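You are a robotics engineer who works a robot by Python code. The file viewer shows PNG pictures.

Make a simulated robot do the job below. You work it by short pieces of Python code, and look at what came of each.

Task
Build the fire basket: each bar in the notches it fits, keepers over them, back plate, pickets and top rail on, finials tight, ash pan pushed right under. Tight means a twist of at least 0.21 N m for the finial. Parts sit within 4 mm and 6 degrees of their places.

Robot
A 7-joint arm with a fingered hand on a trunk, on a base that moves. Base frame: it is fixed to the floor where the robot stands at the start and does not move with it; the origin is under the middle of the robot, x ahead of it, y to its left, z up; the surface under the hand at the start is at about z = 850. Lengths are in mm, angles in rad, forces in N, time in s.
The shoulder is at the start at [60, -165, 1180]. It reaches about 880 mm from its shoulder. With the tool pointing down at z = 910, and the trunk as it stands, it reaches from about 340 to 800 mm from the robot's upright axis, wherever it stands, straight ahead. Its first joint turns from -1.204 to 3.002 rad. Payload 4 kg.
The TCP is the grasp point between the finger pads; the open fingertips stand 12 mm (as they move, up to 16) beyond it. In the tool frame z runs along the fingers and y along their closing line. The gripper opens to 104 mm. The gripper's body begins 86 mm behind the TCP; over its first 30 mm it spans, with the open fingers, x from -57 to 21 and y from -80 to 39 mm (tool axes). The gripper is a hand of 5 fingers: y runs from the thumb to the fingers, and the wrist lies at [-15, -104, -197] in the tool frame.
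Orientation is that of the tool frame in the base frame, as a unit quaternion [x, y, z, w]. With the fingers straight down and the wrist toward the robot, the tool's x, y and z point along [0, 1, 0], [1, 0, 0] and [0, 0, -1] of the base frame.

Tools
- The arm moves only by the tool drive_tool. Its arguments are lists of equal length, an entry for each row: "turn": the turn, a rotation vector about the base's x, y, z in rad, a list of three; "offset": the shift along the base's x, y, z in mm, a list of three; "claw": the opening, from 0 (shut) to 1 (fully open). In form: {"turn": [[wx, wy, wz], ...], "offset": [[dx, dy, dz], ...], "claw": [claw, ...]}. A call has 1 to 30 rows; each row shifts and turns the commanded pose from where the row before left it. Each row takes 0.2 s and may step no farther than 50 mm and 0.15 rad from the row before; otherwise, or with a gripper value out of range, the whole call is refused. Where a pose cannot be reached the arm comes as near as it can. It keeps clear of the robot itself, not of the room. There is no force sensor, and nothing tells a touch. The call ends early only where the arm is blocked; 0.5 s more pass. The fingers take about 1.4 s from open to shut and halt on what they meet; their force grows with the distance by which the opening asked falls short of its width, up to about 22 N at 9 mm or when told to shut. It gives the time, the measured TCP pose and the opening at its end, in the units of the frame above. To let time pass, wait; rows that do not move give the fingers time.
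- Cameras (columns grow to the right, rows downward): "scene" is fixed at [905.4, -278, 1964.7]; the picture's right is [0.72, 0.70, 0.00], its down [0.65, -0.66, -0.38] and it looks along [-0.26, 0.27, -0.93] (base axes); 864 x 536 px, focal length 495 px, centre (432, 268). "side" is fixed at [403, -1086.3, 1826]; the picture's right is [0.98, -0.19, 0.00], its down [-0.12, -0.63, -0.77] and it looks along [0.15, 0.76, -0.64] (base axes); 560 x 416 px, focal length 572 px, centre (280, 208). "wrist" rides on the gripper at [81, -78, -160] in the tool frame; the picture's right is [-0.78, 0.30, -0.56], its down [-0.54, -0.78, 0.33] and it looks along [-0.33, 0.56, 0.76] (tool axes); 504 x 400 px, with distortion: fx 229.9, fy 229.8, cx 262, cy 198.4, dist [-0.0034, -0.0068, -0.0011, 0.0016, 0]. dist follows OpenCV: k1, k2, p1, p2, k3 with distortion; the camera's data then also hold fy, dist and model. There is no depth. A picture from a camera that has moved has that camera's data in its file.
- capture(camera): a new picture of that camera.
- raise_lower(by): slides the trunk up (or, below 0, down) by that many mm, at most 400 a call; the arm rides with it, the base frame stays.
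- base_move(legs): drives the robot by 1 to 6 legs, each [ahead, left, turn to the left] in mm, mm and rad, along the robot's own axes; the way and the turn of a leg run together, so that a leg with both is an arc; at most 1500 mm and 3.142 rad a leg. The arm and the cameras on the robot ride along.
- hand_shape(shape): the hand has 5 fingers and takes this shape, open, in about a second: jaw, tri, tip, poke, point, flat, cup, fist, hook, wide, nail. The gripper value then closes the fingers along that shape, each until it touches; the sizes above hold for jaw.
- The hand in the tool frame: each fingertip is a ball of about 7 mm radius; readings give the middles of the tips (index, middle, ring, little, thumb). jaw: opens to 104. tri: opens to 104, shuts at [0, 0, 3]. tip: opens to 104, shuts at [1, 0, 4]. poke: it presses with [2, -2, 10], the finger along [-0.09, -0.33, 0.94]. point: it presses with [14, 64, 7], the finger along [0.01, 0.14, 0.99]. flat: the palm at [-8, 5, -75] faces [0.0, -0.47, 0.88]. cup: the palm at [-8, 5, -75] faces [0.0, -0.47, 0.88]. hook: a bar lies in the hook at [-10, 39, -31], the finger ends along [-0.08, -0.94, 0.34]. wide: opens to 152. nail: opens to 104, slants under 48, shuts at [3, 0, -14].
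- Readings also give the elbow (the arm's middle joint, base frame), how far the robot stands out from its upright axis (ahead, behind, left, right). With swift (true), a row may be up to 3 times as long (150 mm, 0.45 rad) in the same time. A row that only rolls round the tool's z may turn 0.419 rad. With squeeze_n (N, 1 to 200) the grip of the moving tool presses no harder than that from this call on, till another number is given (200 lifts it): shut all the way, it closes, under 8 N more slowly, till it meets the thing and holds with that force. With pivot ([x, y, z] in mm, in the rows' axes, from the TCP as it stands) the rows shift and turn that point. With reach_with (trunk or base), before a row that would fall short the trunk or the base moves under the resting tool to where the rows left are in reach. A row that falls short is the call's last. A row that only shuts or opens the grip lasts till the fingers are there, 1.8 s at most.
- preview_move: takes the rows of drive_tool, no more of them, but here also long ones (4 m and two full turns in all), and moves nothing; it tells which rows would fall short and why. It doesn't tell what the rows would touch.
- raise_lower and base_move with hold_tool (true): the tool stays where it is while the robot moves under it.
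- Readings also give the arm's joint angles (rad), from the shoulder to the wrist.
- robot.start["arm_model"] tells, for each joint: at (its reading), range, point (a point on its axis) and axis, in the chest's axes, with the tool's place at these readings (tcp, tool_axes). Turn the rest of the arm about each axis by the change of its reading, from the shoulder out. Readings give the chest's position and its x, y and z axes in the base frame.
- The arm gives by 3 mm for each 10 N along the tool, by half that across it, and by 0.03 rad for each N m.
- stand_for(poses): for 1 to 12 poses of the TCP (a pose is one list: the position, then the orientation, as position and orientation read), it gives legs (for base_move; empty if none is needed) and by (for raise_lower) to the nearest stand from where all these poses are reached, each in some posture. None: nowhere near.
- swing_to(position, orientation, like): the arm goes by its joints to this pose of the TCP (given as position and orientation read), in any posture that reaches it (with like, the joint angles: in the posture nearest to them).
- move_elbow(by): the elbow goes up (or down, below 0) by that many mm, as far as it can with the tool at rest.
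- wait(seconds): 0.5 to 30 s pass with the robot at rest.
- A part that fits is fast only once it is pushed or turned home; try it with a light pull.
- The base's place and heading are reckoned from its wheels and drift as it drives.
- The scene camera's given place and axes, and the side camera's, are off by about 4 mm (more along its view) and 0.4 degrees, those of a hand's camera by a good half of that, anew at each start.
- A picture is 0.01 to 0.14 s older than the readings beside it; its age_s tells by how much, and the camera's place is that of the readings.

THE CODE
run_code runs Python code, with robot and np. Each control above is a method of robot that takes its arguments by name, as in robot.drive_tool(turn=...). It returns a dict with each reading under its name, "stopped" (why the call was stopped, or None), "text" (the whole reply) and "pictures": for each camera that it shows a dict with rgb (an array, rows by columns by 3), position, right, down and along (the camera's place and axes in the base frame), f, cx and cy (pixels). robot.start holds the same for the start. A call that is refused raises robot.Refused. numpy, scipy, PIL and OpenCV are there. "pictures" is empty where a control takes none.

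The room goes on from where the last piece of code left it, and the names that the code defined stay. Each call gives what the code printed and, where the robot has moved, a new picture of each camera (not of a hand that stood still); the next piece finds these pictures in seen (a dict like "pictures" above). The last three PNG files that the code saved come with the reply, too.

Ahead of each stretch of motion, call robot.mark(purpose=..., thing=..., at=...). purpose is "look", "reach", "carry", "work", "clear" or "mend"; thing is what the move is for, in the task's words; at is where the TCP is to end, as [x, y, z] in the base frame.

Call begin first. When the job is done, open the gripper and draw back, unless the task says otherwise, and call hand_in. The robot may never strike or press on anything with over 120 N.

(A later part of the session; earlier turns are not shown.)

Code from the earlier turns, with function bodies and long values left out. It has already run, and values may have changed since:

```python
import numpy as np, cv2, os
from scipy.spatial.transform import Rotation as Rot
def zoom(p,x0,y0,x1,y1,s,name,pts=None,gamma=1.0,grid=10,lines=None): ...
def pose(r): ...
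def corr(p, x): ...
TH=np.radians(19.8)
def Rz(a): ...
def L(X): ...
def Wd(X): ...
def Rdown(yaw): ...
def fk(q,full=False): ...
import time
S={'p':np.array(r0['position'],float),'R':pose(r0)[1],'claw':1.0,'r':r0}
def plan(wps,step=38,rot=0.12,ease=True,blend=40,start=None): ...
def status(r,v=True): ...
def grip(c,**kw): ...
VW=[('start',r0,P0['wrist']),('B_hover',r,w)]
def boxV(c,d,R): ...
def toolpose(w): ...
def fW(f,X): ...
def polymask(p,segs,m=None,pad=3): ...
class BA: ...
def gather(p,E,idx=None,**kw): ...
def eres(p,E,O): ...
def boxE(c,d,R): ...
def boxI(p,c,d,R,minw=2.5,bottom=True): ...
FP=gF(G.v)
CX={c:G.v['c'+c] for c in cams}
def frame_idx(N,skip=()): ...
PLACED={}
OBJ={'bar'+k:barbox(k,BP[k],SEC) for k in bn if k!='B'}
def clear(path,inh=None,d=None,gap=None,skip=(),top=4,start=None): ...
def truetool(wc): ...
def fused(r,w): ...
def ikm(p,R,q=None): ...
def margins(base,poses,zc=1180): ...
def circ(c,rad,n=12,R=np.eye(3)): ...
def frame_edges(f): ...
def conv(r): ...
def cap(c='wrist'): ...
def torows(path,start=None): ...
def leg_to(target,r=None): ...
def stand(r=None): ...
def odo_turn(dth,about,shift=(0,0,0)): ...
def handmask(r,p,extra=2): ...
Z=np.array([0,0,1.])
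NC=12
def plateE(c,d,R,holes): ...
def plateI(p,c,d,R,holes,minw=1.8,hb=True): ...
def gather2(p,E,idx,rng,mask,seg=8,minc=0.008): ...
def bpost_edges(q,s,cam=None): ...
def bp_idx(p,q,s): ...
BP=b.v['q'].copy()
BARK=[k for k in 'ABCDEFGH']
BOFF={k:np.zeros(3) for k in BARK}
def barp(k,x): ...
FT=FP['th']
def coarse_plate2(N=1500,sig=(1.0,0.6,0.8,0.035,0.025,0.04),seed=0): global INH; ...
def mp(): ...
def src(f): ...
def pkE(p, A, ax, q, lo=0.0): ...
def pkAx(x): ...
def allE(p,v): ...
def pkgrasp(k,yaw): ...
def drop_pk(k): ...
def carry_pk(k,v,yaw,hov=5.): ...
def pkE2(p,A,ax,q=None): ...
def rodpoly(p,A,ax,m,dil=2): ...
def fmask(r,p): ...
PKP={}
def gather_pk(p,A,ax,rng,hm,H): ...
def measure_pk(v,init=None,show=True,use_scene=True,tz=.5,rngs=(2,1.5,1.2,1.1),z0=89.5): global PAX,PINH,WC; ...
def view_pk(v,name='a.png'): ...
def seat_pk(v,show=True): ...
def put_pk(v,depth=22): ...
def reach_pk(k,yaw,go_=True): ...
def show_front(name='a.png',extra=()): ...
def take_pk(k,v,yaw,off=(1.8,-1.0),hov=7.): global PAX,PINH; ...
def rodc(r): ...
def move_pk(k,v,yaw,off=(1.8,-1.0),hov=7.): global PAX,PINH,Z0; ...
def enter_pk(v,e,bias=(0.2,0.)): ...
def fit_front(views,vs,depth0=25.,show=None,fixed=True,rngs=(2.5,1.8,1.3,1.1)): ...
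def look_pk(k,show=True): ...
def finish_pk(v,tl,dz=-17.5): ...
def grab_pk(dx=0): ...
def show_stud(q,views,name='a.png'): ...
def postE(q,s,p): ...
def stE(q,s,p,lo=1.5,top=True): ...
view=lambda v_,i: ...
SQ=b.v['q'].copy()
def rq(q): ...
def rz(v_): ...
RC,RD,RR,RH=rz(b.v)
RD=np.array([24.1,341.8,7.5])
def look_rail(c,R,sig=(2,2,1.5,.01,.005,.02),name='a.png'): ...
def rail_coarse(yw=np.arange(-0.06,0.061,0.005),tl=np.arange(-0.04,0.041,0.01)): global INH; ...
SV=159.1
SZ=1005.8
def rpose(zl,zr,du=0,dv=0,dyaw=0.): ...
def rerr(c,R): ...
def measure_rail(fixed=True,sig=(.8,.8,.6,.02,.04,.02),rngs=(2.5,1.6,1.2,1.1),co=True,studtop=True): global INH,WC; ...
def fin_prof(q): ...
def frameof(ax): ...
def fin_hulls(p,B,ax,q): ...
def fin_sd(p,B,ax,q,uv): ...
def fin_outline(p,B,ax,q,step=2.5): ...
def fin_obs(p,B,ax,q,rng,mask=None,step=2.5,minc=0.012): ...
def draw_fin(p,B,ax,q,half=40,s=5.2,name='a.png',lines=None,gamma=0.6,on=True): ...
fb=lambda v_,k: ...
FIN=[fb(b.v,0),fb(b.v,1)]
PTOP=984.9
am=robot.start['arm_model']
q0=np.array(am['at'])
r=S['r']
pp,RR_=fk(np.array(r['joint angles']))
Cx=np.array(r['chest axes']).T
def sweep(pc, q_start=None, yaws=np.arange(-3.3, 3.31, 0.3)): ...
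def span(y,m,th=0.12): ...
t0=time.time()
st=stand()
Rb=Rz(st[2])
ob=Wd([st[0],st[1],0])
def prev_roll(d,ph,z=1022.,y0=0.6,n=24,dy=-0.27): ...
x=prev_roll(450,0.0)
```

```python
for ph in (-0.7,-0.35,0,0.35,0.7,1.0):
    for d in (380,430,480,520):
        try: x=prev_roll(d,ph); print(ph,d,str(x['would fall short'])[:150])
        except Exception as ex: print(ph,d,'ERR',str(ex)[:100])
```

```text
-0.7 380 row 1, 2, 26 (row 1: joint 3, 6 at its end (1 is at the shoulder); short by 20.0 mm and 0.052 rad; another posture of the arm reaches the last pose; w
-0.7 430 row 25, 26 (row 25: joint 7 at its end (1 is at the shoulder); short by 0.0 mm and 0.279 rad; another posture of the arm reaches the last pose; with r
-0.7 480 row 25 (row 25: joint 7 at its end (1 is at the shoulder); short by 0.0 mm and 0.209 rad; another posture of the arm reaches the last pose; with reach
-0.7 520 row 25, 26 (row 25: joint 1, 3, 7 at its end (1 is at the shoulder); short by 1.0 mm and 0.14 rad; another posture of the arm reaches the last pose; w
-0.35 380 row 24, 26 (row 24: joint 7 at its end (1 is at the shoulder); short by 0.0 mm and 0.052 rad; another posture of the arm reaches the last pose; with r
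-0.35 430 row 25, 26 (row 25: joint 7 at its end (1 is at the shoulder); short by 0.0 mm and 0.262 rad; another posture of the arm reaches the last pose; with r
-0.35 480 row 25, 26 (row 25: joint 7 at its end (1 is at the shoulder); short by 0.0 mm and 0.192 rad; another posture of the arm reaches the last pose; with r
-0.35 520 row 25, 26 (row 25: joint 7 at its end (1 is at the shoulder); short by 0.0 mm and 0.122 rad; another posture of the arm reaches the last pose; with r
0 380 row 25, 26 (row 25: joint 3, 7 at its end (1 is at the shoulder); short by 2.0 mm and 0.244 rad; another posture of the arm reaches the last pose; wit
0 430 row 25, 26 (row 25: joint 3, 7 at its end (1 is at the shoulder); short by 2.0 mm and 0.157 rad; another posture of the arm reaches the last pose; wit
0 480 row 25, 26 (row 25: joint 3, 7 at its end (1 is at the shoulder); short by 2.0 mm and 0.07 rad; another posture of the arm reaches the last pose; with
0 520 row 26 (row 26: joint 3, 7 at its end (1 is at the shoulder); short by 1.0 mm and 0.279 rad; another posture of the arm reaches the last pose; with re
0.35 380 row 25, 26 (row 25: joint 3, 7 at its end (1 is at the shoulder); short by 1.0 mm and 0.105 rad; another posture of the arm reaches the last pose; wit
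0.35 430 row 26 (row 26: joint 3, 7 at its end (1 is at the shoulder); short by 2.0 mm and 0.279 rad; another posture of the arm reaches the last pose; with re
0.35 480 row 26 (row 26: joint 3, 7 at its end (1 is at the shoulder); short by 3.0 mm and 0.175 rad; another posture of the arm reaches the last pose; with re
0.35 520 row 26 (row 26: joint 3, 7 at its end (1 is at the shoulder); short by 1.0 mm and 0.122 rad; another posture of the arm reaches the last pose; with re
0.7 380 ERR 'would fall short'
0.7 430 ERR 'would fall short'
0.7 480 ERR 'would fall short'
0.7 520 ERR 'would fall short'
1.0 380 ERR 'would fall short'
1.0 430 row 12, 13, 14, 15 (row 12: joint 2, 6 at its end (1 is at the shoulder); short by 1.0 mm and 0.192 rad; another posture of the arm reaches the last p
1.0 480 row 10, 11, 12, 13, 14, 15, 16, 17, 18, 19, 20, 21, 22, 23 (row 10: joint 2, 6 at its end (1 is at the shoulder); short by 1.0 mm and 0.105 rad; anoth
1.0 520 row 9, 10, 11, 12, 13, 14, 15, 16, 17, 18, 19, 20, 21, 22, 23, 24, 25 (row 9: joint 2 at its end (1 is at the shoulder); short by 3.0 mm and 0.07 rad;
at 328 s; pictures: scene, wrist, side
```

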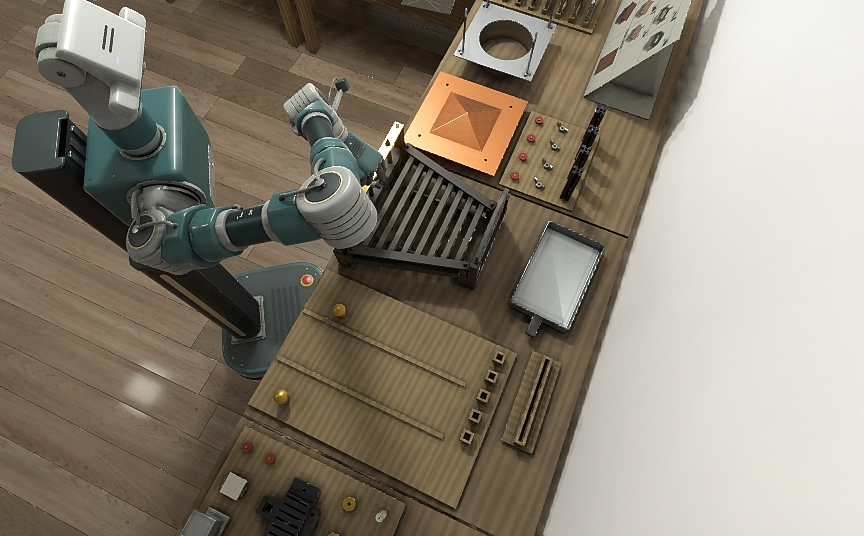

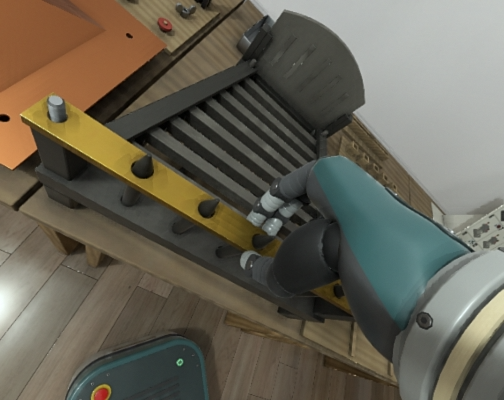

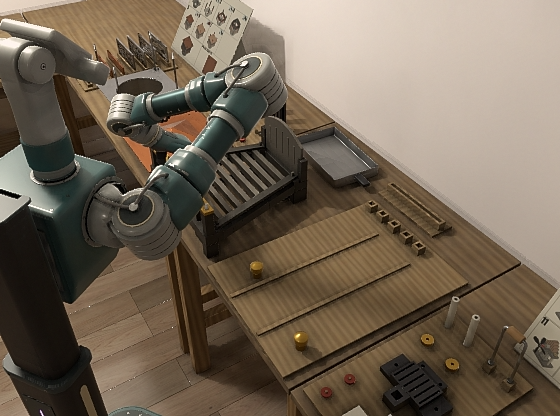

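```python
STUD={1:fW(FP,[0,SV,SZ]),-1:fW(FP,[0,-SV,SZ])}
def short(path,n=160):
    x=robot.preview_move(**torows(path)); return str(x.get('would fall short'))[:n]
ys=np.arange(0.9,-5.5,-0.3)
st=stand()
for nm,P in (('f1',FIN[0]+Z*31),('f2',FIN[1]+Z*31)):
    print(nm,[(round(y,1),round(float(margins(st,[('',P,Rdown(FT+y)),('',P+Z*60,Rdown(FT+y))],1182).min()),2)) for y in np.arange(0.6,-4.3,-0.4)])
for s in (-1,1):
    P=STUD[s]+Z*16
    for y0 in ((-0.6,-0.9,-1.2) if s<0 else (1.6,1.2,)):
        path=[(S['p']+Z*60,S['R'],.4),(P+Z*30,Rdown(FT+y0),.4)]+[(P,Rdown(FT+y0-0.25*k),.4) for k in range(26)]
        print(s,y0,short(path))
```

```text
f1 [(np.float64(0.6), -2.0), (np.float64(0.2), -2.0), (np.float64(-0.2), -2.0), (np.float64(-0.6), -2.0), (np.float64(-1.0), -2.0), (np.float64(-1.4), 0.14), (np.float64(-1.8), 0.26), (np.float64(-2.2), 0.29), (np.float64(-2.6), -104574.81), (np.float64(-3.0), -1.92), (np.float64(-3.4), -1.66), (np.float64(-3.8), -1.42), (np.float64(-4.2), -1.16)]
f2 [(np.float64(0.6), -0.48), (np.float64(0.2), -2.0), (np.float64(-0.2), -2.0), (np.float64(-0.6), -2.0), (np.float64(-1.0), -2.0), (np.float64(-1.4), -2.0), (np.float64(-1.8), -2.0), (np.float64(-2.2), 0.16), (np.float64(-2.6), -636.32), (np.float64(-3.0), -2.58), (np.float64(-3.4), -2.26), (np.float64(-3.8), -1.97), (np.float64(-4.2), -1.7)]
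-1 -0.6 row 19, 20, 21, 22, 23, 24, 25, 26, 27, 28 (row 19: joint 4, 7 at its end (1 is at the shoulder); short by 0.0 mm and 0.105 rad; another posture of the arm reac
-1 -0.9 row 18, 19, 20, 21, 22, 23, 24, 25, 26, 27, 28 (row 18: joint 3, 4, 7 at its end (1 is at the shoulder); short by 2.0 mm and 0.14 rad; another posture of the ar
-1 -1.2 row 17, 18, 19, 20, 21, 22, 23, 24, 25, 26, 27, 28 (row 17: joint 3, 4, 7 at its end (1 is at the shoulder); short by 1.0 mm and 0.175 rad; another posture of t
1 1.6 row 15, 16, 17, 18, 19 (row 15: joint 2, 6 at its end (1 is at the shoulder); short by 1.0 mm and 0.175 rad; another posture of the arm reaches the last pose; w
1 1.2 row 13, 14, 15, 16, 17, 18, 28 (row 13: joint 2, 6 at its end (1 is at the shoulder); short by 2.0 mm and 0.07 rad; another posture of the arm reaches the last
at 328 s; pictures: scene, wrist, side
```

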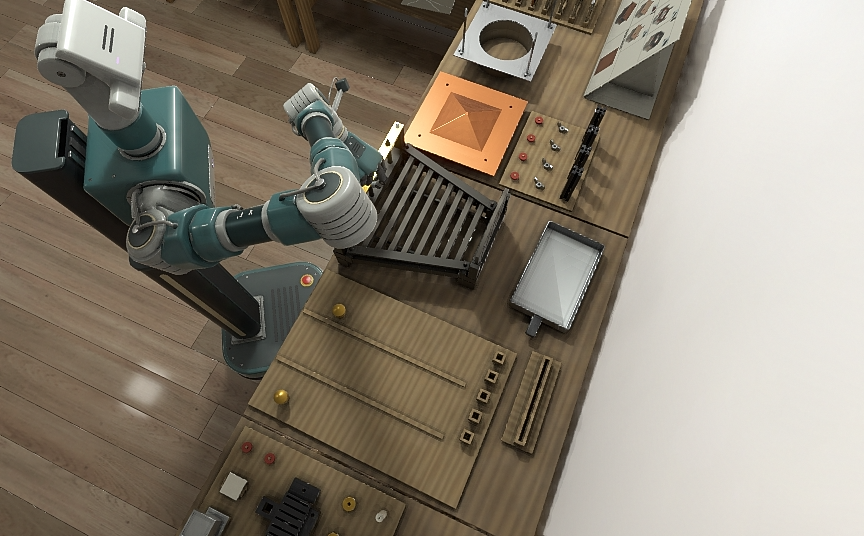

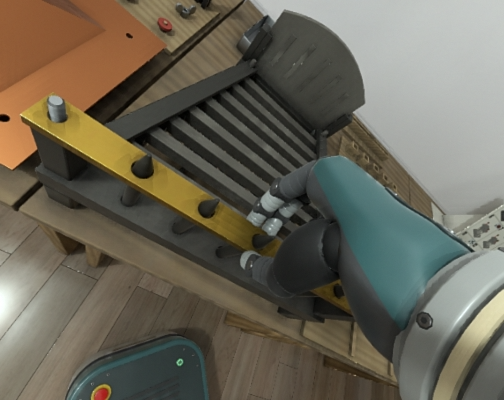

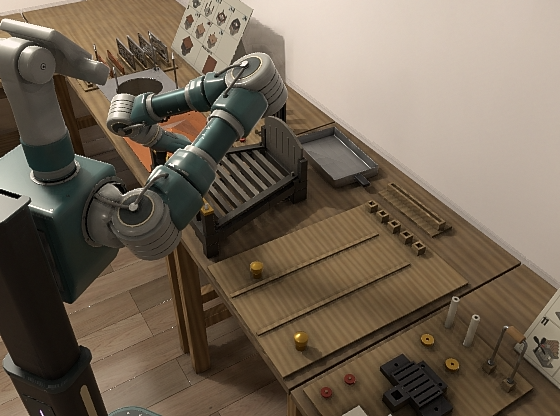

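```python
def base_for(sh,h): return (*(np.array(sh)-Rz(h)[:2,:2]@[57,-162]),h+TH)
for sh,h in (((-20,-220),0.3),((-20,-220),0.62),((-20,-250),0.3),((-20,-220),0.1)):
    st1=base_for(sh,h); print(np.round(st1,2))
    for nm,P in (('f1',FIN[0]+Z*31),('f2',FIN[1]+Z*31)):
        print('  ',nm,[(round(float(y),1),round(float(margins(st1,[('',P,Rdown(FT+y)),('',P+Z*80,Rdown(FT+y))],1182).min()),2)) for y in (0.6,0.3,0,-0.3,-0.6,-0.9,-1.2)])
    for s in (-1,1):
        P=STUD[s]+Z*20; d=L(P)[:2]-sh; print('  stud',s,'d %.0f bearing %.2f'%(np.linalg.norm(d),np.arctan2(d[1],d[0])-h),[(round(float(y),1),round(float(margins(st1,[('',P,Rdown(FT+y))],1182).min()),2)) for y in (1.2,0.9,0.6,0.3,0,-0.3,-0.6,-1.2,-1.8,-2.4)])
```

```text
[-122.33  -82.08    0.65]
   f1 [(0.6, -0.33), (0.3, 0.28), (0.0, 0.47), (-0.3, 0.43), (-0.6, 0.44), (-0.9, 0.41), (-1.2, 0.31)]
   f2 [(0.6, -1.08), (0.3, -0.69), (0.0, -0.18), (-0.3, 0.42), (-0.6, 0.71), (-0.9, 0.71), (-1.2, 0.74)]
  stud -1 d 400 bearing -0.29 [(1.2, -0.53), (0.9, -0.21), (0.6, 0.24), (0.3, 0.23), (0.0, 0.19), (-0.3, 0.18), (-0.6, 0.23), (-1.2, 0.25), (-1.8, 0.19), (-2.4, 0.16)]
  stud 1 d 508 bearing 0.38 [(1.2, 0.19), (0.9, 0.6), (0.6, 0.57), (0.3, 0.58), (0.0, 0.62), (-0.3, 0.54), (-0.6, 0.47), (-1.2, 0.33), (-1.8, 0.2), (-2.4, 0.12)]
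[-160.52 -121.27    0.97]
   f1 [(0.6, -0.33), (0.3, 0.28), (0.0, 0.47), (-0.3, 0.43), (-0.6, 0.44), (-0.9, 0.48), (-1.2, 0.57)]
   f2 [(0.6, -1.08), (0.3, -0.69), (0.0, -0.18), (-0.3, 0.36), (-0.6, 0.39), (-0.9, 0.45), (-1.2, 0.53)]
  stud -1 d 400 bearing -0.61 [(1.2, -0.53), (0.9, -0.19), (0.6, 0.28), (0.3, 0.23), (0.0, 0.19), (-0.3, 0.18), (-0.6, 0.15), (-1.2, 0.07), (-1.8, 0.04), (-2.4, 0.04)]
  stud 1 d 508 bearing 0.06 [(1.2, 0.19), (0.9, 0.6), (0.6, 0.57), (0.3, 0.58), (0.0, 0.55), (-0.3, 0.46), (-0.6, 0.39), (-1.2, 0.27), (-1.8, 0.15), (-2.4, 0.1)]
[-122.33 -112.08    0.65]
   f1 [(0.6, -0.19), (0.3, 0.49), (0.0, 0.44), (-0.3, 0.41), (-0.6, 0.42), (-0.9, 0.4), (-1.2, 0.31)]
   f2 [(0.6, -0.99), (0.3, -0.59), (0.0, -0.04), (-0.3, 0.58), (-0.6, 0.68), (-0.9, 0.68), (-1.2, 0.72)]
  stud -1 d 401 bearing -0.22 [(1.2, -0.46), (0.9, -0.1), (0.6, 0.29), (0.3, 0.22), (0.0, 0.19), (-0.3, 0.2), (-0.6, 0.25), (-1.2, 0.27), (-1.8, 0.21), (-2.4, 0.18)]
  stud 1 d 528 bearing 0.43 [(1.2, 0.22), (0.9, 0.67), (0.6, 0.64), (0.3, 0.66), (0.0, 0.63), (-0.3, 0.53), (-0.6, 0.43), (-1.2, 0.27), (-1.8, 0.14), (-2.4, 0.06)]
[-92.89 -64.5    0.45]
   f1 [(0.6, -0.33), (0.3, 0.22), (0.0, 0.47), (-0.3, 0.43), (-0.6, 0.44), (-0.9, 0.47), (-1.2, 0.37)]
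   f2 [(0.6, -1.09), (0.3, -0.69), (0.0, -0.18), (-0.3, 0.42), (-0.6, 0.74), (-0.9, 0.58), (-1.2, 0.54)]
  stud -1 d 400 bearing -0.09 [(1.2, -0.53), (0.9, -0.19), (0.6, 0.27), (0.3, 0.23), (0.0, 0.19), (-0.3, 0.18), (-0.6, 0.23), (-1.2, 0.32), (-1.8, 0.26), (-2.4, 0.22)]
  stud 1 d 508 bearing 0.58 [(1.2, 0.19), (0.9, 0.6), (0.6, 0.57), (0.3, 0.58), (0.0, 0.57), (-0.3, 0.46), (-0.6, 0.37), (-1.2, 0.21), (-1.8, 0.11), (-2.4, 0.1)]
at 328 s; pictures: none, as the robot has not moved
```

```python
for sh,h,zc in (((-20,-210),0.2,1182),((-20,-210),0.2,1262),((-20,-210),0.2,1320),((-30,-190),0.15,1262)):
    st1=base_for(sh,h); print(np.round(st1,2),zc)
    for nm,P in (('f1',FIN[0]+Z*31),('f2',FIN[1]+Z*31)):
        print('  ',nm,[(round(float(y),1),round(float(margins(st1,[('',P,Rdown(FT+y)),('',P+Z*80,Rdown(FT+y))],zc).min()),2)) for y in (0.3,0,-0.3,-0.6,-0.9,-1.2)])
    for s in (-1,1):
        P=STUD[s]+Z*20; d=L(P)[:2]-sh; print('  stud',s,'d %.0f bearing %.2f'%(np.linalg.norm(d),np.arctan2(d[1],d[0])-h),[(round(float(y),1),round(float(margins(st1,[('',P,Rdown(FT+y))],zc).min()),2)) for y in (0.9,0.6,0.3,0,-0.3,-0.6,-1.2,-1.8,-2.4)])
```

```text
[-108.05  -62.55    0.55] 1182
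   f1 [(0.3, 0.16), (0.0, 0.49), (-0.3, 0.45), (-0.6, 0.45), (-0.9, 0.45), (-1.2, 0.35)]
   f2 [(0.3, -0.73), (0.0, -0.23), (-0.3, 0.37), (-0.6, 0.77), (-0.9, 0.72), (-1.2, 0.6)]
  stud -1 d 400 bearing -0.22 [(0.9, -0.23), (0.6, 0.22), (0.3, 0.23), (0.0, 0.19), (-0.3, 0.18), (-0.6, 0.22), (-1.2, 0.28), (-1.8, 0.22), (-2.4, 0.18)]
  stud 1 d 502 bearing 0.47 [(0.9, 0.58), (0.6, 0.55), (0.3, 0.55), (0.0, 0.61), (-0.3, 0.55), (-0.6, 0.45), (-1.2, 0.3), (-1.8, 0.19), (-2.4, 0.15)]
[-108.05  -62.55    0.55] 1262
   f1 [(0.3, 0.24), (0.0, 0.45), (-0.3, 0.3), (-0.6, 0.35), (-0.9, 0.45), (-1.2, 0.44)]
   f2 [(0.3, -0.84), (0.0, -0.28), (-0.3, 0.62), (-0.6, 0.56), (-0.9, 0.5), (-1.2, 0.55)]
  stud -1 d 400 bearing -0.22 [(0.9, -0.26), (0.6, 0.29), (0.3, 0.23), (0.0, 0.19), (-0.3, 0.18), (-0.6, 0.22), (-1.2, 0.32), (-1.8, 0.28), (-2.4, 0.26)]
  stud 1 d 502 bearing 0.47 [(0.9, 0.58), (0.6, 0.54), (0.3, 0.55), (0.0, 0.61), (-0.3, 0.54), (-0.6, 0.45), (-1.2, 0.31), (-1.8, 0.22), (-2.4, 0.22)]
[-108.05  -62.55    0.55] 1320
   f1 [(0.3, 0.38), (0.0, 0.35), (-0.3, 0.18), (-0.6, 0.25), (-0.9, 0.39), (-1.2, 0.51)]
   f2 [(0.3, -0.96), (0.0, -0.36), (-0.3, 0.72), (-0.6, 0.43), (-0.9, 0.43), (-1.2, 0.52)]
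  stud -1 d 400 bearing -0.22 [(0.9, -0.25), (0.6, 0.35), (0.3, 0.28), (0.0, 0.23), (-0.3, 0.23), (-0.6, 0.26), (-1.2, 0.35), (-1.8, 0.32), (-2.4, 0.32)]
  stud 1 d 502 bearing 0.47 [(0.9, 0.62), (0.6, 0.55), (0.3, 0.56), (0.0, 0.61), (-0.3, 0.53), (-0.6, 0.44), (-1.2, 0.31), (-1.8, 0.23), (-2.4, 0.24)]
[-110.57  -38.34    0.5 ] 1262
   f1 [(0.3, 0.15), (0.0, 0.52), (-0.3, 0.35), (-0.6, 0.37), (-0.9, 0.46), (-1.2, 0.47)]
   f2 [(0.3, -0.93), (0.0, -0.4), (-0.3, 0.38), (-0.6, 0.64), (-0.9, 0.55), (-1.2, 0.58)]
  stud -1 d 410 bearing -0.22 [(0.9, -0.36), (0.6, 0.2), (0.3, 0.28), (0.0, 0.23), (-0.3, 0.22), (-0.6, 0.25), (-1.2, 0.33), (-1.8, 0.28), (-2.4, 0.26)]
  stud 1 d 498 bearing 0.47 [(0.9, 0.57), (0.6, 0.53), (0.3, 0.53), (0.0, 0.58), (-0.3, 0.55), (-0.6, 0.46), (-1.2, 0.32), (-1.8, 0.23), (-2.4, 0.23)]
at 328 s; pictures: none, as the robot has not moved
```

```python
robot.mark(purpose='clear',thing='top rail',at=(S['p']+Z*80).tolist())
r=grip(0.42)
r=conv(robot.raise_lower(by=80)); S['p']=S['p']+Z*80; status(r); print(r['chest position'])
S1=(-108.,-62.5,0.55); print(leg_to(S1))
```

```text
t=329.4 pos [375.2  73.1 992.4] err [-0.2  0.1 -0. ] rot err [-6.1  0.4  1.7] gap 42.8 q [ 1.97  0.24 -1.89  2.11 -1.75  1.69 -0.73] 
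t=330.9 pos [ 375.4   73.9 1072.2] err [-0.   0.9 -0.2] rot err [-6.1  0.4  1.7] gap 42.8 q [ 1.97  0.24 -1.9   2.11 -1.74  1.68 -0.73] 
[152.2, -282.9, 1263.1]
[-31.626874327166345, 299.831630568972, -0.41988651073723726]
at 331 s; pictures: scene, wrist, side
```

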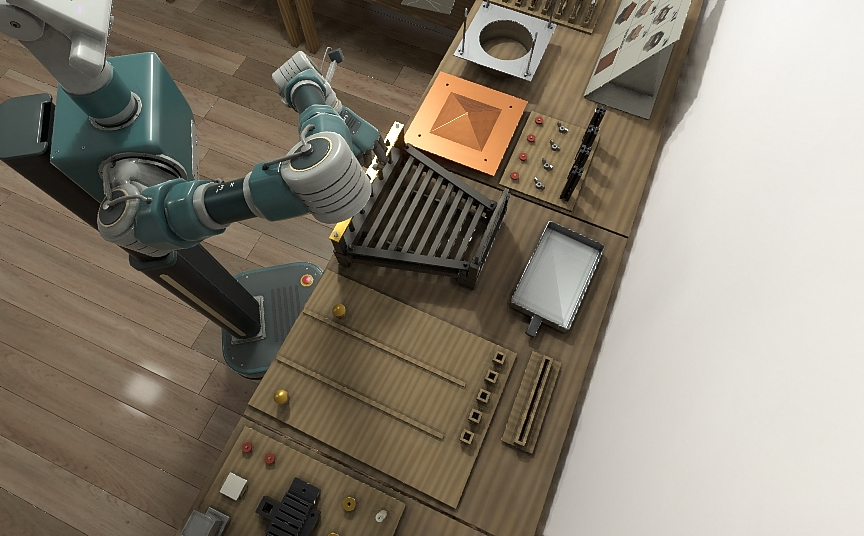

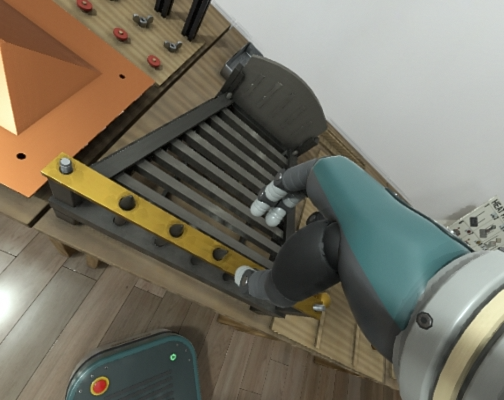

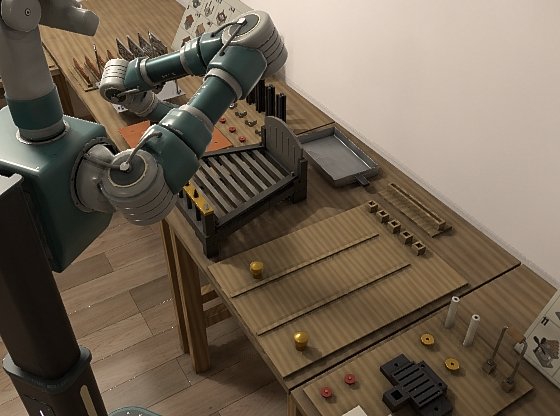

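```python
w=fused(r,cap()[0]); VW.append(('railup',r,w))
robot.mark(purpose='reach',thing='finial',at=(FIN[0]+Z*31).tolist())
r=conv(robot.base_move(legs=[leg_to(S1)])); S['p'],S['R']=pose(r); status(r); print(np.round(stand(),3),r['chest position'])
def front_view(r=None,w=None,sig=(3,.006),rngs=(6,4,2.5,1.5,1.2),extra_mask=None,name='a.png',verbose=True):
    r=r or S['r']
    if w is None: time.sleep(0.5); w=fused(r,cap()[0]); VW.append(('fv',r,w))
    hm=handmask(r,w) if extra_mask is None else extra_mask
    b=BA(); b.add('n',np.zeros(6),[sig[0]]*3+[sig[1]]*3); b.add('rl',[0,0,0.],[.4,.4,.002]); b.add('bars',np.concatenate([BOFF[k] for k in BARK]),[0.7,0.7,0.5]*8)
    vw=lambda v:corr(w,CX['wrist']+v['n'])
    rl=lambda v:(fW(FP,[v['rl'][0],v['rl'][1],PTOP+3.8]),RD,Rz(FT+v['rl'][2]),RH)
    def barsE(v): return np.concatenate([boxE(*barp(k,v['bars'][3*i:3*i+3])) for i,k in enumerate(BARK)])
    E0,N=frame_edges(FP); E1=E0[[j for j in frame_idx(N,()) if N[j][0] not in('near','far','end','hole')]]
    for it,rng in enumerate(rngs):
        p=vw(b.v); m0=hm
        for s in (1,-1): m0=polymask(p,np.r_[circ(fW(FP,[0,s*SV,992]),15 if s in FDONE else 4.5)[:,0],circ(fW(FP,[0,s*SV,1033 if s in FDONE else 1006]),15 if s in FDONE else 4.5)[:,0]],m0,1)
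        for A_,a_ in PKP.values(): m0=polymask(p,np.r_[circ(np.r_[A_[:2],992],5.5)[:,0],[A_+Z*120]],m0,1)
        mk=polymask(p,boxV(*PLACED['rail']),m0,2)
        for A_,a_ in PKP.values(): mk=rodpoly(p,A_,a_,mk,2)
        for k in ('KL','KR','plate'): mk=polymask(p,boxV(*PLACED[k]),mk,2)
        for s in (1,-1): mk=polymask(p,boxV(fW(FP,[0,s*159.2,964]),[21,21,88],Rz(FT)),mk,2)
        mb=mk
        for k in BARK: mb=polymask(p,boxV(*PLACED[k]),mb,1)
        E2=np.r_[E1,np.concatenate([bpost_edges(BP,s)[bp_idx(p,BP,s)] for s in(1,-1)])]
        O1=gather(p,E2,rng=rng,seg=9,mask=mb,trim=0.6)
        O3=gather(p,barsE(b.v),[12*i+j for i,k in enumerate(BARK) for j in boxI(p,*PLACED[k],bottom=False)],rng=min(rng,2.5),seg=25,mask=mk) if it>1 else np.zeros((0,7))
        O4=gather2(p,plateE(*rl(b.v)),plateI(p,*rl(b.v),hb=False),rng,m0)
        E3=np.concatenate([stE(SQ*[1,SV/SQ[1],1,1,1,0]+[0,0,8,0,0,0],s,p,lo=0.5,top=False) for s in (1,-1) if s not in FDONE]+[np.zeros((0,2,3))]); O2=gather(p,E3,rng=min(rng,2),seg=5,mask=hm,trim=0.3,minc=0.01) if it>1 else np.zeros((0,7))
        fun=lambda v:[eres(vw(v),E2,O1)/0.4,eres(vw(v),E3,O2)/0.4,eres(vw(v),barsE(v),O3)/0.4,eres(vw(v),plateE(*rl(v)),O4)/0.35]
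        b.solve(fun,nfev=6)
    rs=fun(b.v); p=vw(b.v)
    if verbose: print('n',[len(x) for x in rs],'rms',[round(float(np.sqrt(np.mean(x**2))),1) for x in rs if len(x)],'view',b.v['n'][:3].round(2),(b.v['n'][3:]*1000).round(1),'sd',b.sd['n'][:3].round(2),'rail',b.v['rl'].round(4))
    if name: zoom(p,0,0,400,400,3,name,gamma=0.6,grid=20,lines=[x for x in list(E2)+list(E3)+list(plateE(*rl(b.v))[:12+7*NC]) if min((x-p['position'])@p['along'])>30])
    p0,R0_=toolpose(w); p1,R1=truetool(p); dth=Rot.from_matrix(R1@R0_.T).as_rotvec()[2]
    if verbose: print('true-read',np.round(p1-p0,2),(Rot.from_matrix(R1@R0_.T).as_rotvec()*1000).round(1))
    return p,p0,p1,dth
FDONE=set()
i=[j for j,x in enumerate(VW) if x[0]=='railup'][0]; _=front_view(VW[i][1],VW[i][2],name='b.png')
p,p0,p1,dth=front_view()
```

```text
t=333.6 pos [ 271.3  147.3 1072. ] err [0. 0. 0.] rot err [0. 0. 0.] gap 42.8 q [ 1.98  0.24 -1.9   2.12 -1.75  1.68 -0.72] 
[-110.921  -62.366    0.562] [-76.2, -92.1, 1262.3]
n [31, 2, 18, 75] rms [0.7, 0.8, 1.8, 0.9] view [-2.84  3.42 -1.11] [19.6 19.1 11.2] sd [0.8  0.81 0.36] rail [ 2.3398e+00 -6.5200e-02  5.0000e-04]
true-read [0.21 0.07 0.73] [  7.8 -28.3  -3. ]
n [20, 0, 5, 11] rms [0.7, 2.7, 0.7] view [ 1.83  4.62 -4.56] [11.   8.6  6.1] sd [1.77 1.05 1.78] rail [-0.0256  0.0011  0.0005]
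true-read [-3.33 -2.26  4.25] [ -0.7 -15.2  -1. ]
at 334 s; pictures: scene, wrist, side, b.png, a.png
```

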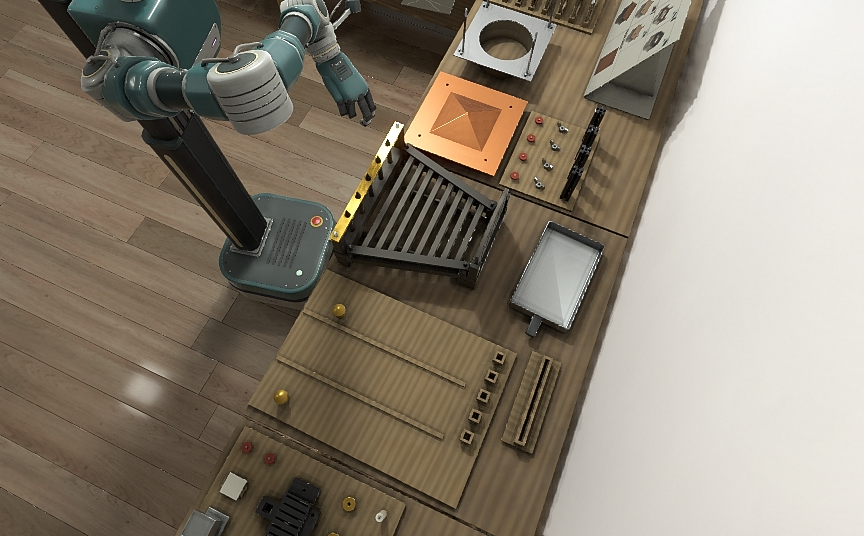

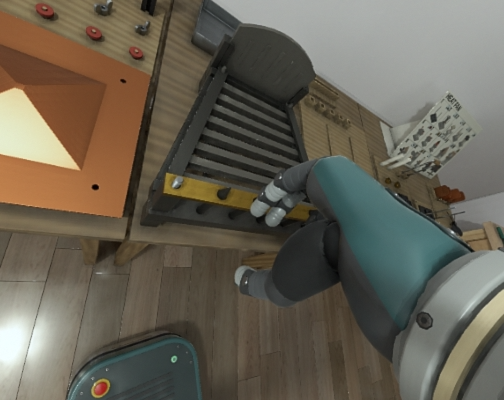

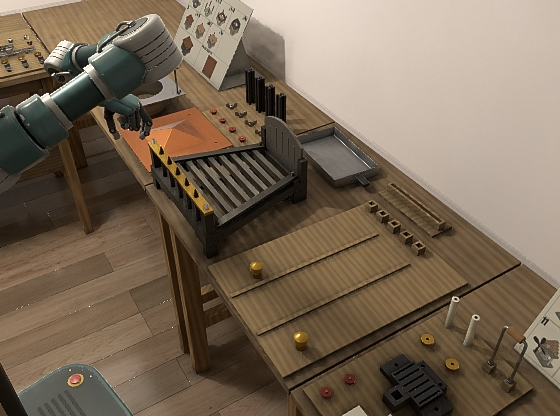

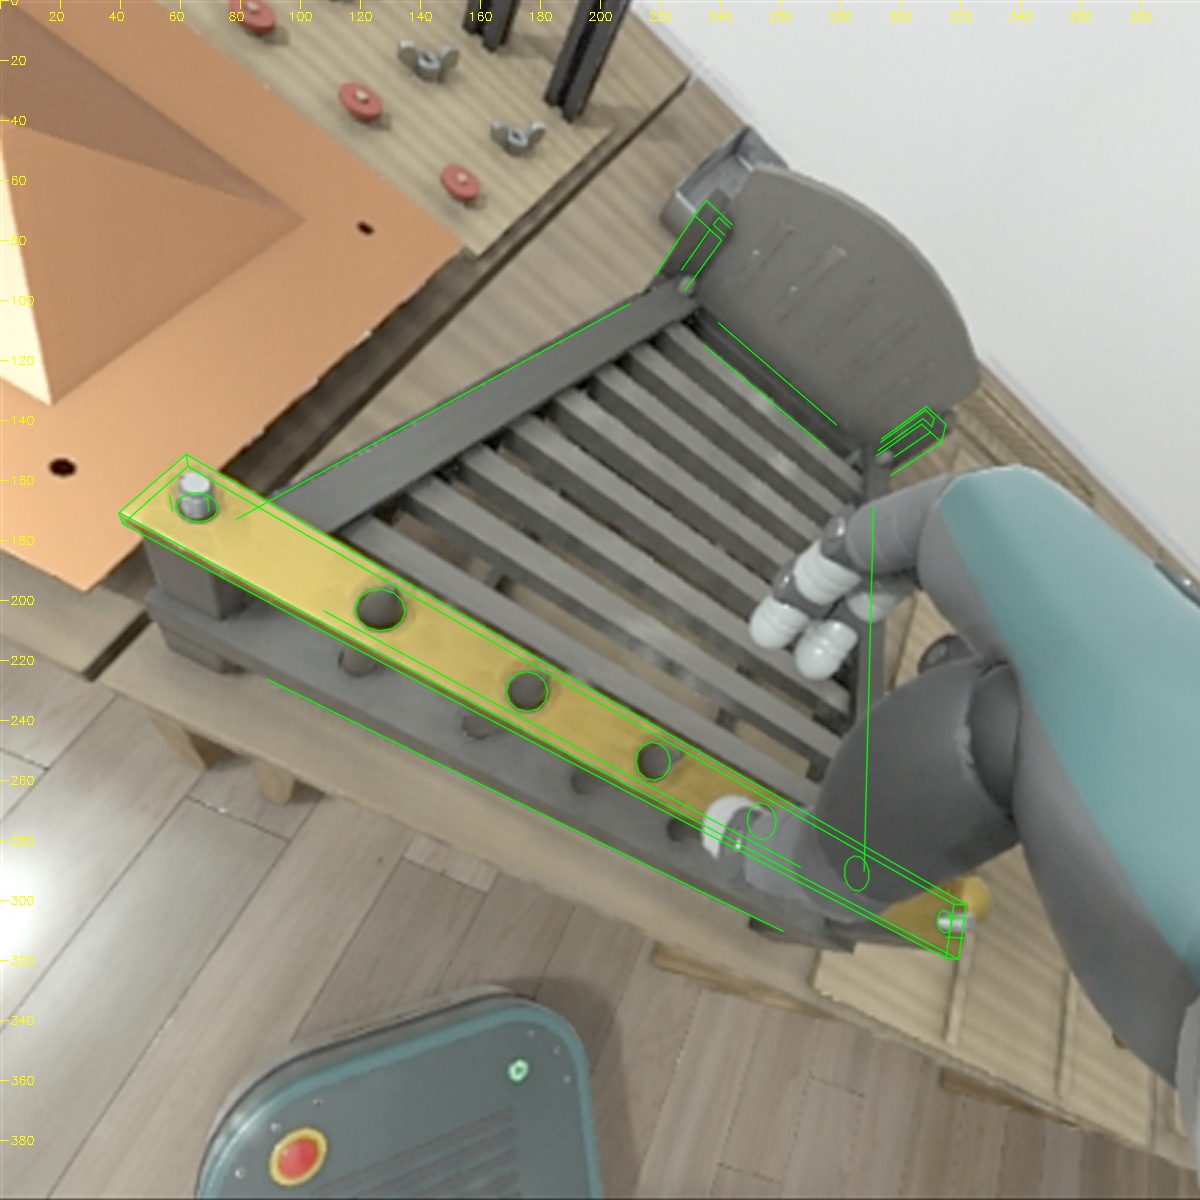

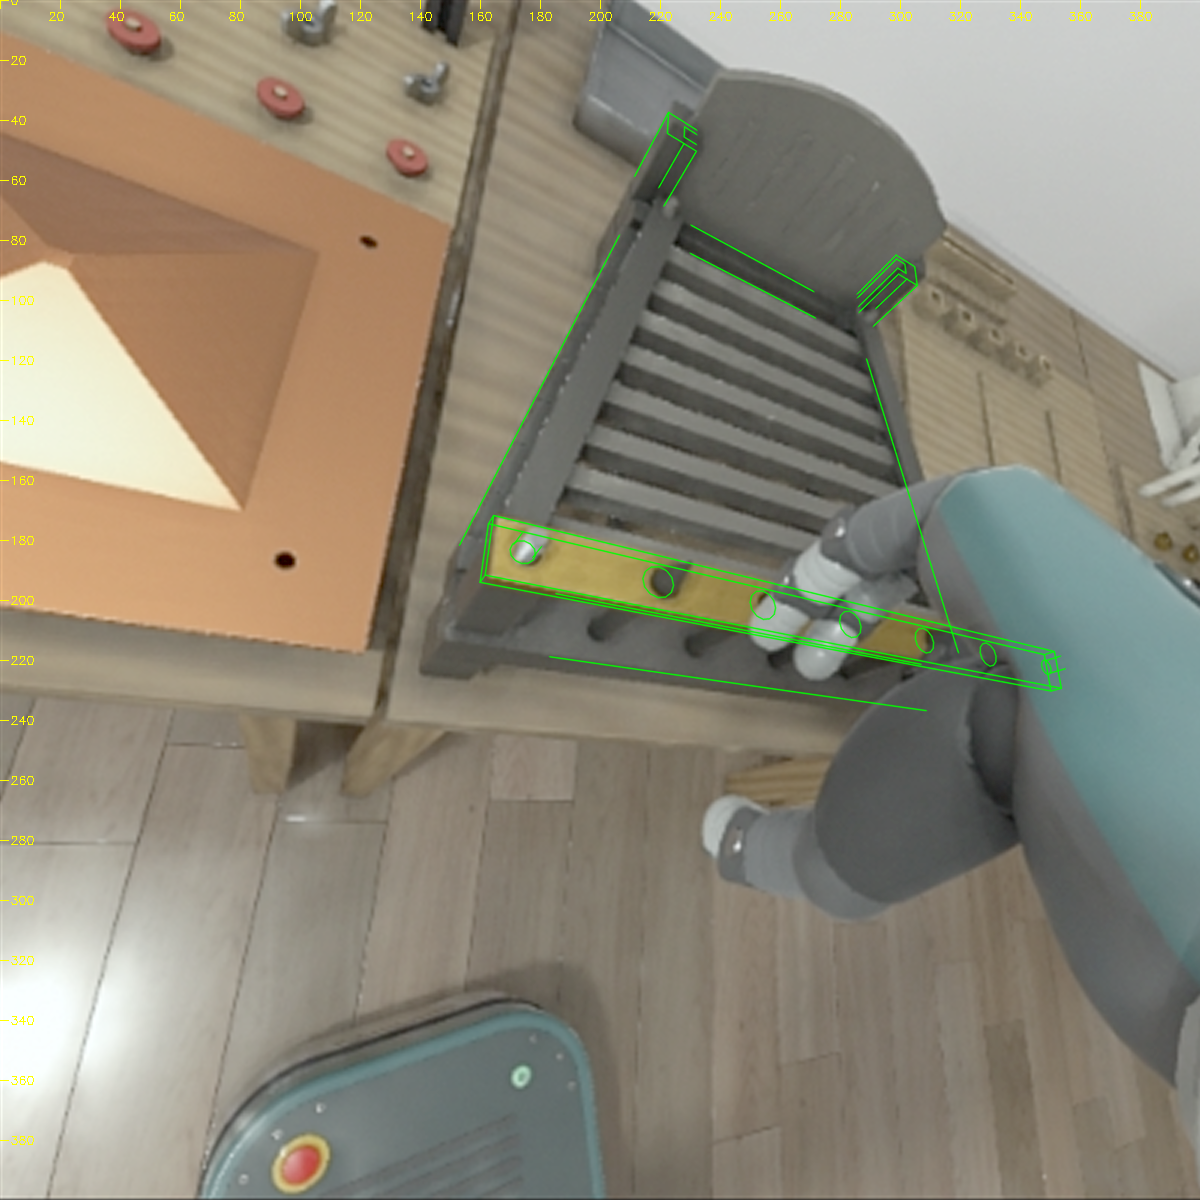

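```python
def shiftview(p,x,about):
    Rd=Rz(x[2]); q=dict(p); q['position']=about+Rd@(p['position']-about)+[x[0],x[1],0]
    for k in ('right','down','along'): q[k]=Rd@p[k]
    return q
def front_view(r=None,w=None,sig=(2.5,.005),rngs=(3.5,2.5,2,1.5,1.2),hm=None,name='a.png',verbose=True):
    r=r or S['r']
    if w is None: time.sleep(0.5); w=fused(r,cap()[0]); VW.append(('fv',r,w))
    hm=handmask(r,w) if hm is None else hm; ab=toolpose(w)[0]
    b=BA(); b.add('n',np.zeros(6),[.7]*3+[.002]*3); b.add('o',np.zeros(3),[sig[0],sig[0],sig[1]]); b.add('rl',RL0,[.25,.25,.0012]); b.add('bars',np.concatenate([BOFF[k] for k in BARK]),[0.7,0.7,0.5]*8)
    vw=lambda v:shiftview(corr(w,CX['wrist']+v['n']),v['o'],ab)
    rl=lambda v:(fW(FP,[v['rl'][0],v['rl'][1],PTOP+3.8]),RD,Rz(FT+v['rl'][2]),RH)
    def barsE(v): return np.concatenate([boxE(*barp(k,v['bars'][3*i:3*i+3])) for i,k in enumerate(BARK)])
    E0,N=frame_edges(FP); E1=E0[[j for j in frame_idx(N,()) if N[j][0] not in('near','far','end','hole')]]; no=np.zeros((0,7))
    for it,rng in enumerate(rngs):
        p=vw(b.v); m0=hm
        for s in (1,-1): m0=polymask(p,np.r_[circ(fW(FP,[0,s*SV,992]),15 if s in FDONE else 4.5)[:,0],circ(fW(FP,[0,s*SV,1033 if s in FDONE else 1006]),15 if s in FDONE else 4.5)[:,0]],m0,1)
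        for A_,a_ in PKP.values(): m0=polymask(p,np.r_[circ(np.r_[A_[:2],992],5.5)[:,0],[A_+Z*120]],m0,1)
        mk=polymask(p,boxV(*PLACED['rail']),m0,2)
        for A_,a_ in PKP.values(): mk=rodpoly(p,A_,a_,mk,2)
        for k in ('KL','KR','plate'): mk=polymask(p,boxV(*PLACED[k]),mk,2)
        for s in (1,-1): mk=polymask(p,boxV(fW(FP,[0,s*159.2,964]),[21,21,88],Rz(FT)),mk,2)
        mb=mk
        for k in BARK: mb=polymask(p,boxV(*PLACED[k]),mb,1)
        E2=np.r_[E1,np.concatenate([bpost_edges(BP,s)[bp_idx(p,BP,s)] for s in(1,-1)])]
        O1=gather(p,E2,rng=min(rng,1.8),seg=9,mask=mb,trim=0.6) if it>1 else no
        O3=gather(p,barsE(b.v),[12*i+j for i,k in enumerate(BARK) for j in boxI(p,*PLACED[k],bottom=False)],rng=min(rng,1.5),seg=25,mask=mk) if it>1 else no
        Er=plateE(*rl(b.v)); ix=[j for j in plateI(p,*rl(b.v),hb=False) if j<12]; O4=gather2(p,Er,ix,rng,m0)
        E3=np.concatenate([stE([10.5,SV,PTOP+7.6,4.,SZ,0],s,p,lo=0.5,top=False) for s in (1,-1) if s not in FDONE]+[np.zeros((0,2,3))]); O2=gather(p,E3,rng=min(rng,1.5),seg=5,mask=hm,trim=0.3,minc=0.01) if it>1 else no
        fun=lambda v:[eres(vw(v),E2,O1)/0.4,eres(vw(v),E3,O2)/0.4,eres(vw(v),barsE(v),O3)/0.4,eres(vw(v),plateE(*rl(v)),O4)/0.35]
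        b.solve(fun,nfev=6)
    rs=fun(b.v); p=vw(b.v)
    if verbose: print('n',[len(x) for x in rs],'rms',[round(float(np.sqrt(np.mean(x**2))),1) for x in rs if len(x)],'view',b.v['n'][:3].round(2),(b.v['n'][3:]*1000).round(1),'odo',b.v['o'].round(4),'rail',b.v['rl'].round(4))
    if name: zoom(p,0,0,400,400,3,name,gamma=0.6,grid=20,lines=[x for x in list(E2)+list(E3)+list(plateE(*rl(b.v))[:12+7*NC]) if min((x-p['position'])@p['along'])>30])
    p0,R0_=toolpose(w); p1,R1=truetool(p); dth=Rot.from_matrix(R1@R0_.T).as_rotvec()[2]
    if verbose: print('true-read',np.round(p1-p0,2),(Rot.from_matrix(R1@R0_.T).as_rotvec()*1000).round(1))
    return p,p0,p1,dth
RL0=np.array([-0.2,0,0.])
_=front_view(VW[i][1],VW[i][2],sig=(.3,.001),name='b.png')
p,p0,p1,dth=front_view()
```

```text
n [32, 4, 40, 68] rms [0.7, 0.9, 0.4, 0.8] view [ 0.13 -0.08 -0.49] [-1.2  1.3  1.1] odo [-0.0371  0.0092 -0.0005] rail [-0.5595 -0.022   0.0009]
true-read [-0.26 -0.24  0.55] [-0.7 -0.5 -2.3]
n [23, 1, 25, 13] rms [1.1, 0.0, 0.6, 0.4] view [ 0.2   0.04 -0.06] [-0.5 -0.2  0.4] odo [-0.1154 -1.9693 -0.0024] rail [-4.542e-01 -3.000e-04  8.000e-04]
true-read [-0.22 -2.12  0.1 ] [ 0.3  0.4 -2.9]
at 334 s; pictures: b.png, a.png
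```

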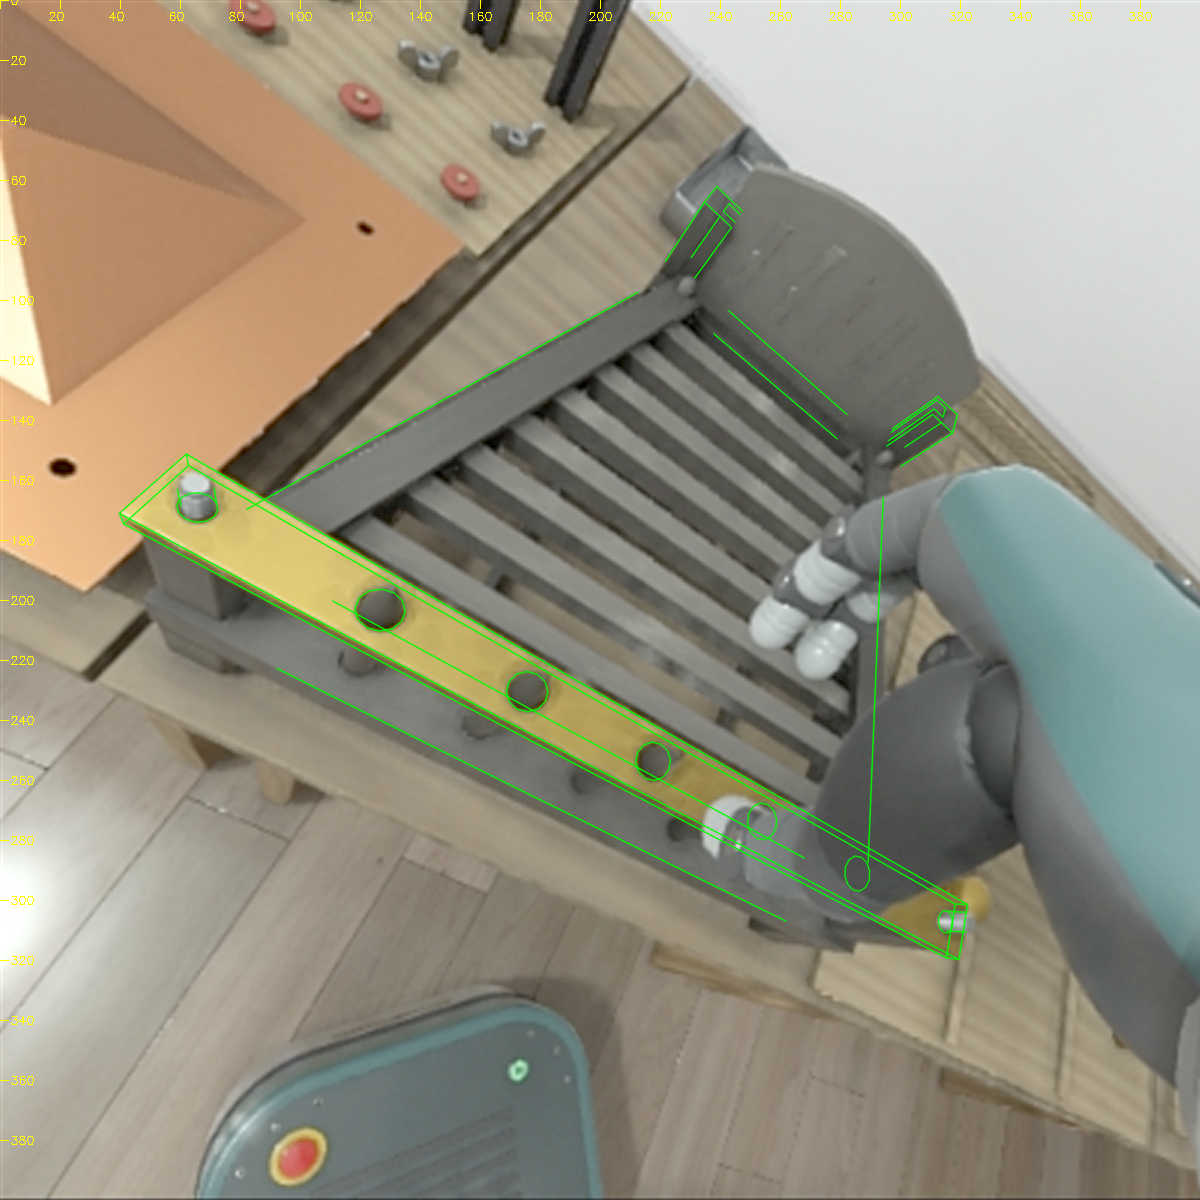

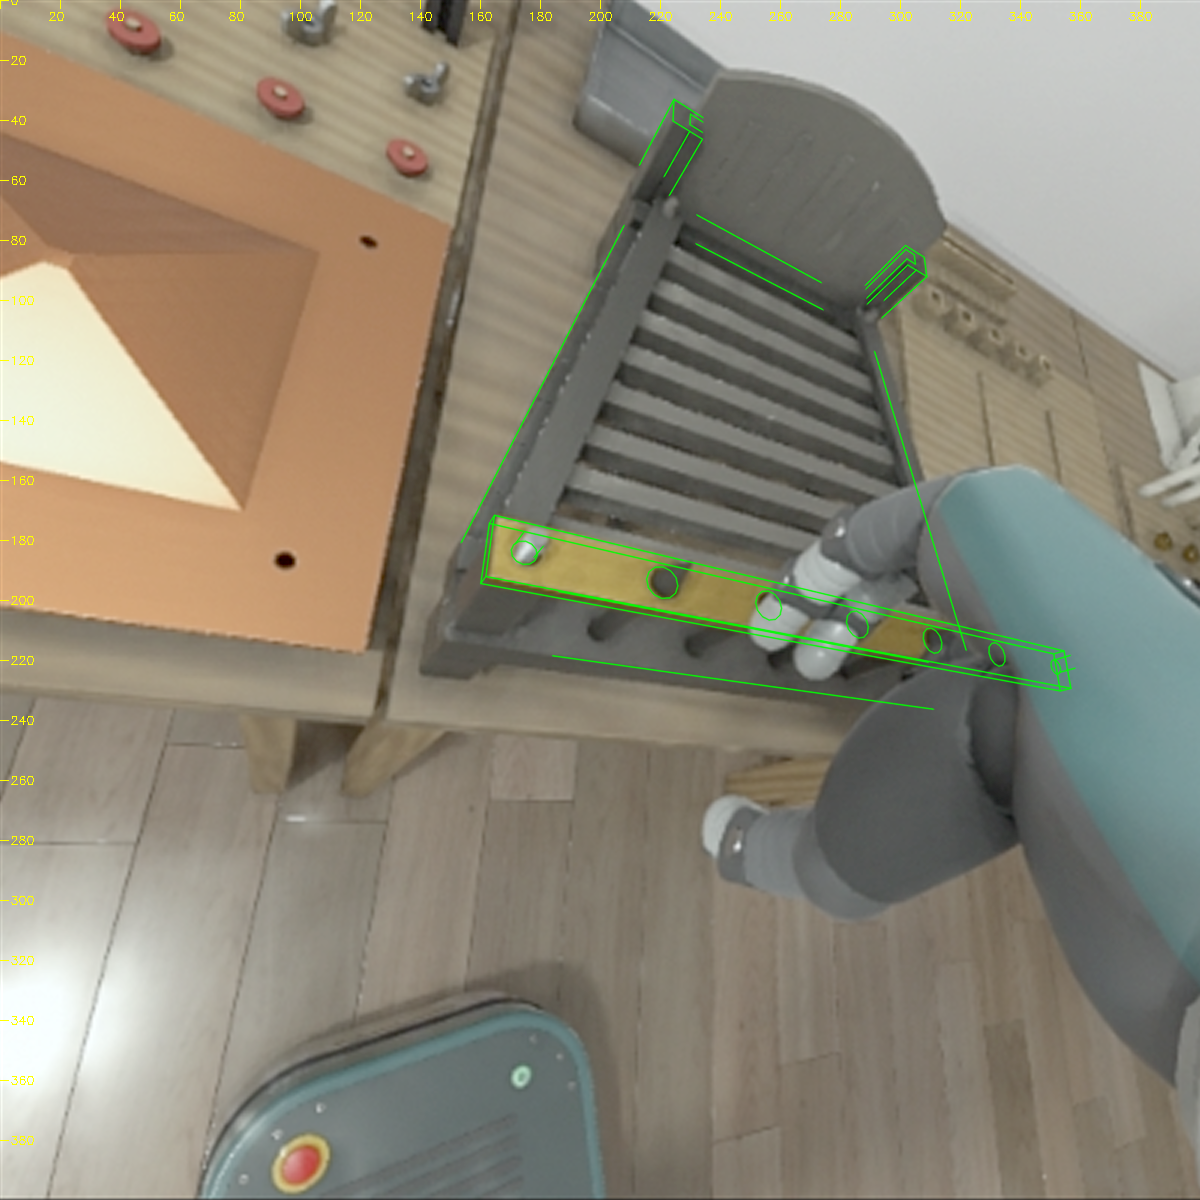

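```python
odo_turn(-0.0005,p0,np.array([0,-1.4,0]))
for k in (0,1): OBJ['fin%d'%(k+1)]=(FIN[k]+Z*20,np.array([26,26,40.]),Rz(TH))
FH=27.5; FO=np.array([0,1.0,0]); CF=0.44
def fin_grasp(B,yaw): Rg=Rdown(yaw); return B+Z*(FH+3.3)-Rg@FO,Rg
pg,Rg=fin_grasp(FIN[0],FT+0.1); p0=S['p'].copy()
path=plan([(np.r_[(pg*0.9+p0*0.1)[:2],1058.],Rg,CF),(pg+Z*70,Rg,CF),(pg,Rg,CF)],step=42,blend=45)
m=clear(path,top=6); print(np.round([L(x[0]) for x in path])); print(short(path))
```

```text
clear: hand-fin1 7.7@14, hand-table 27.8@14, hand-ppkt@-52 40.3@4, hand-ppkt@-104 41.4@5, hand-ppkt@0 41.8@3, hand-ppkt@52 47.1@1 of 15
[[ 312.   25. 1071.]
 [ 324.  -13. 1070.]
 [ 337.  -50. 1068.]
 [ 349.  -87. 1067.]
 [ 362. -125. 1065.]
 [ 374. -162. 1064.]
 [ 387. -199. 1062.]
 [ 399. -237. 1061.]
 [ 412. -274. 1059.]
 [ 423. -307. 1041.]
 [ 429. -326. 1008.]
 [ 434. -339.  971.]
 [ 436. -345.  932.]
 [ 436. -345.  903.]
 [ 436. -345.  889.]]
None
at 334 s; pictures: scene, wrist, side
```

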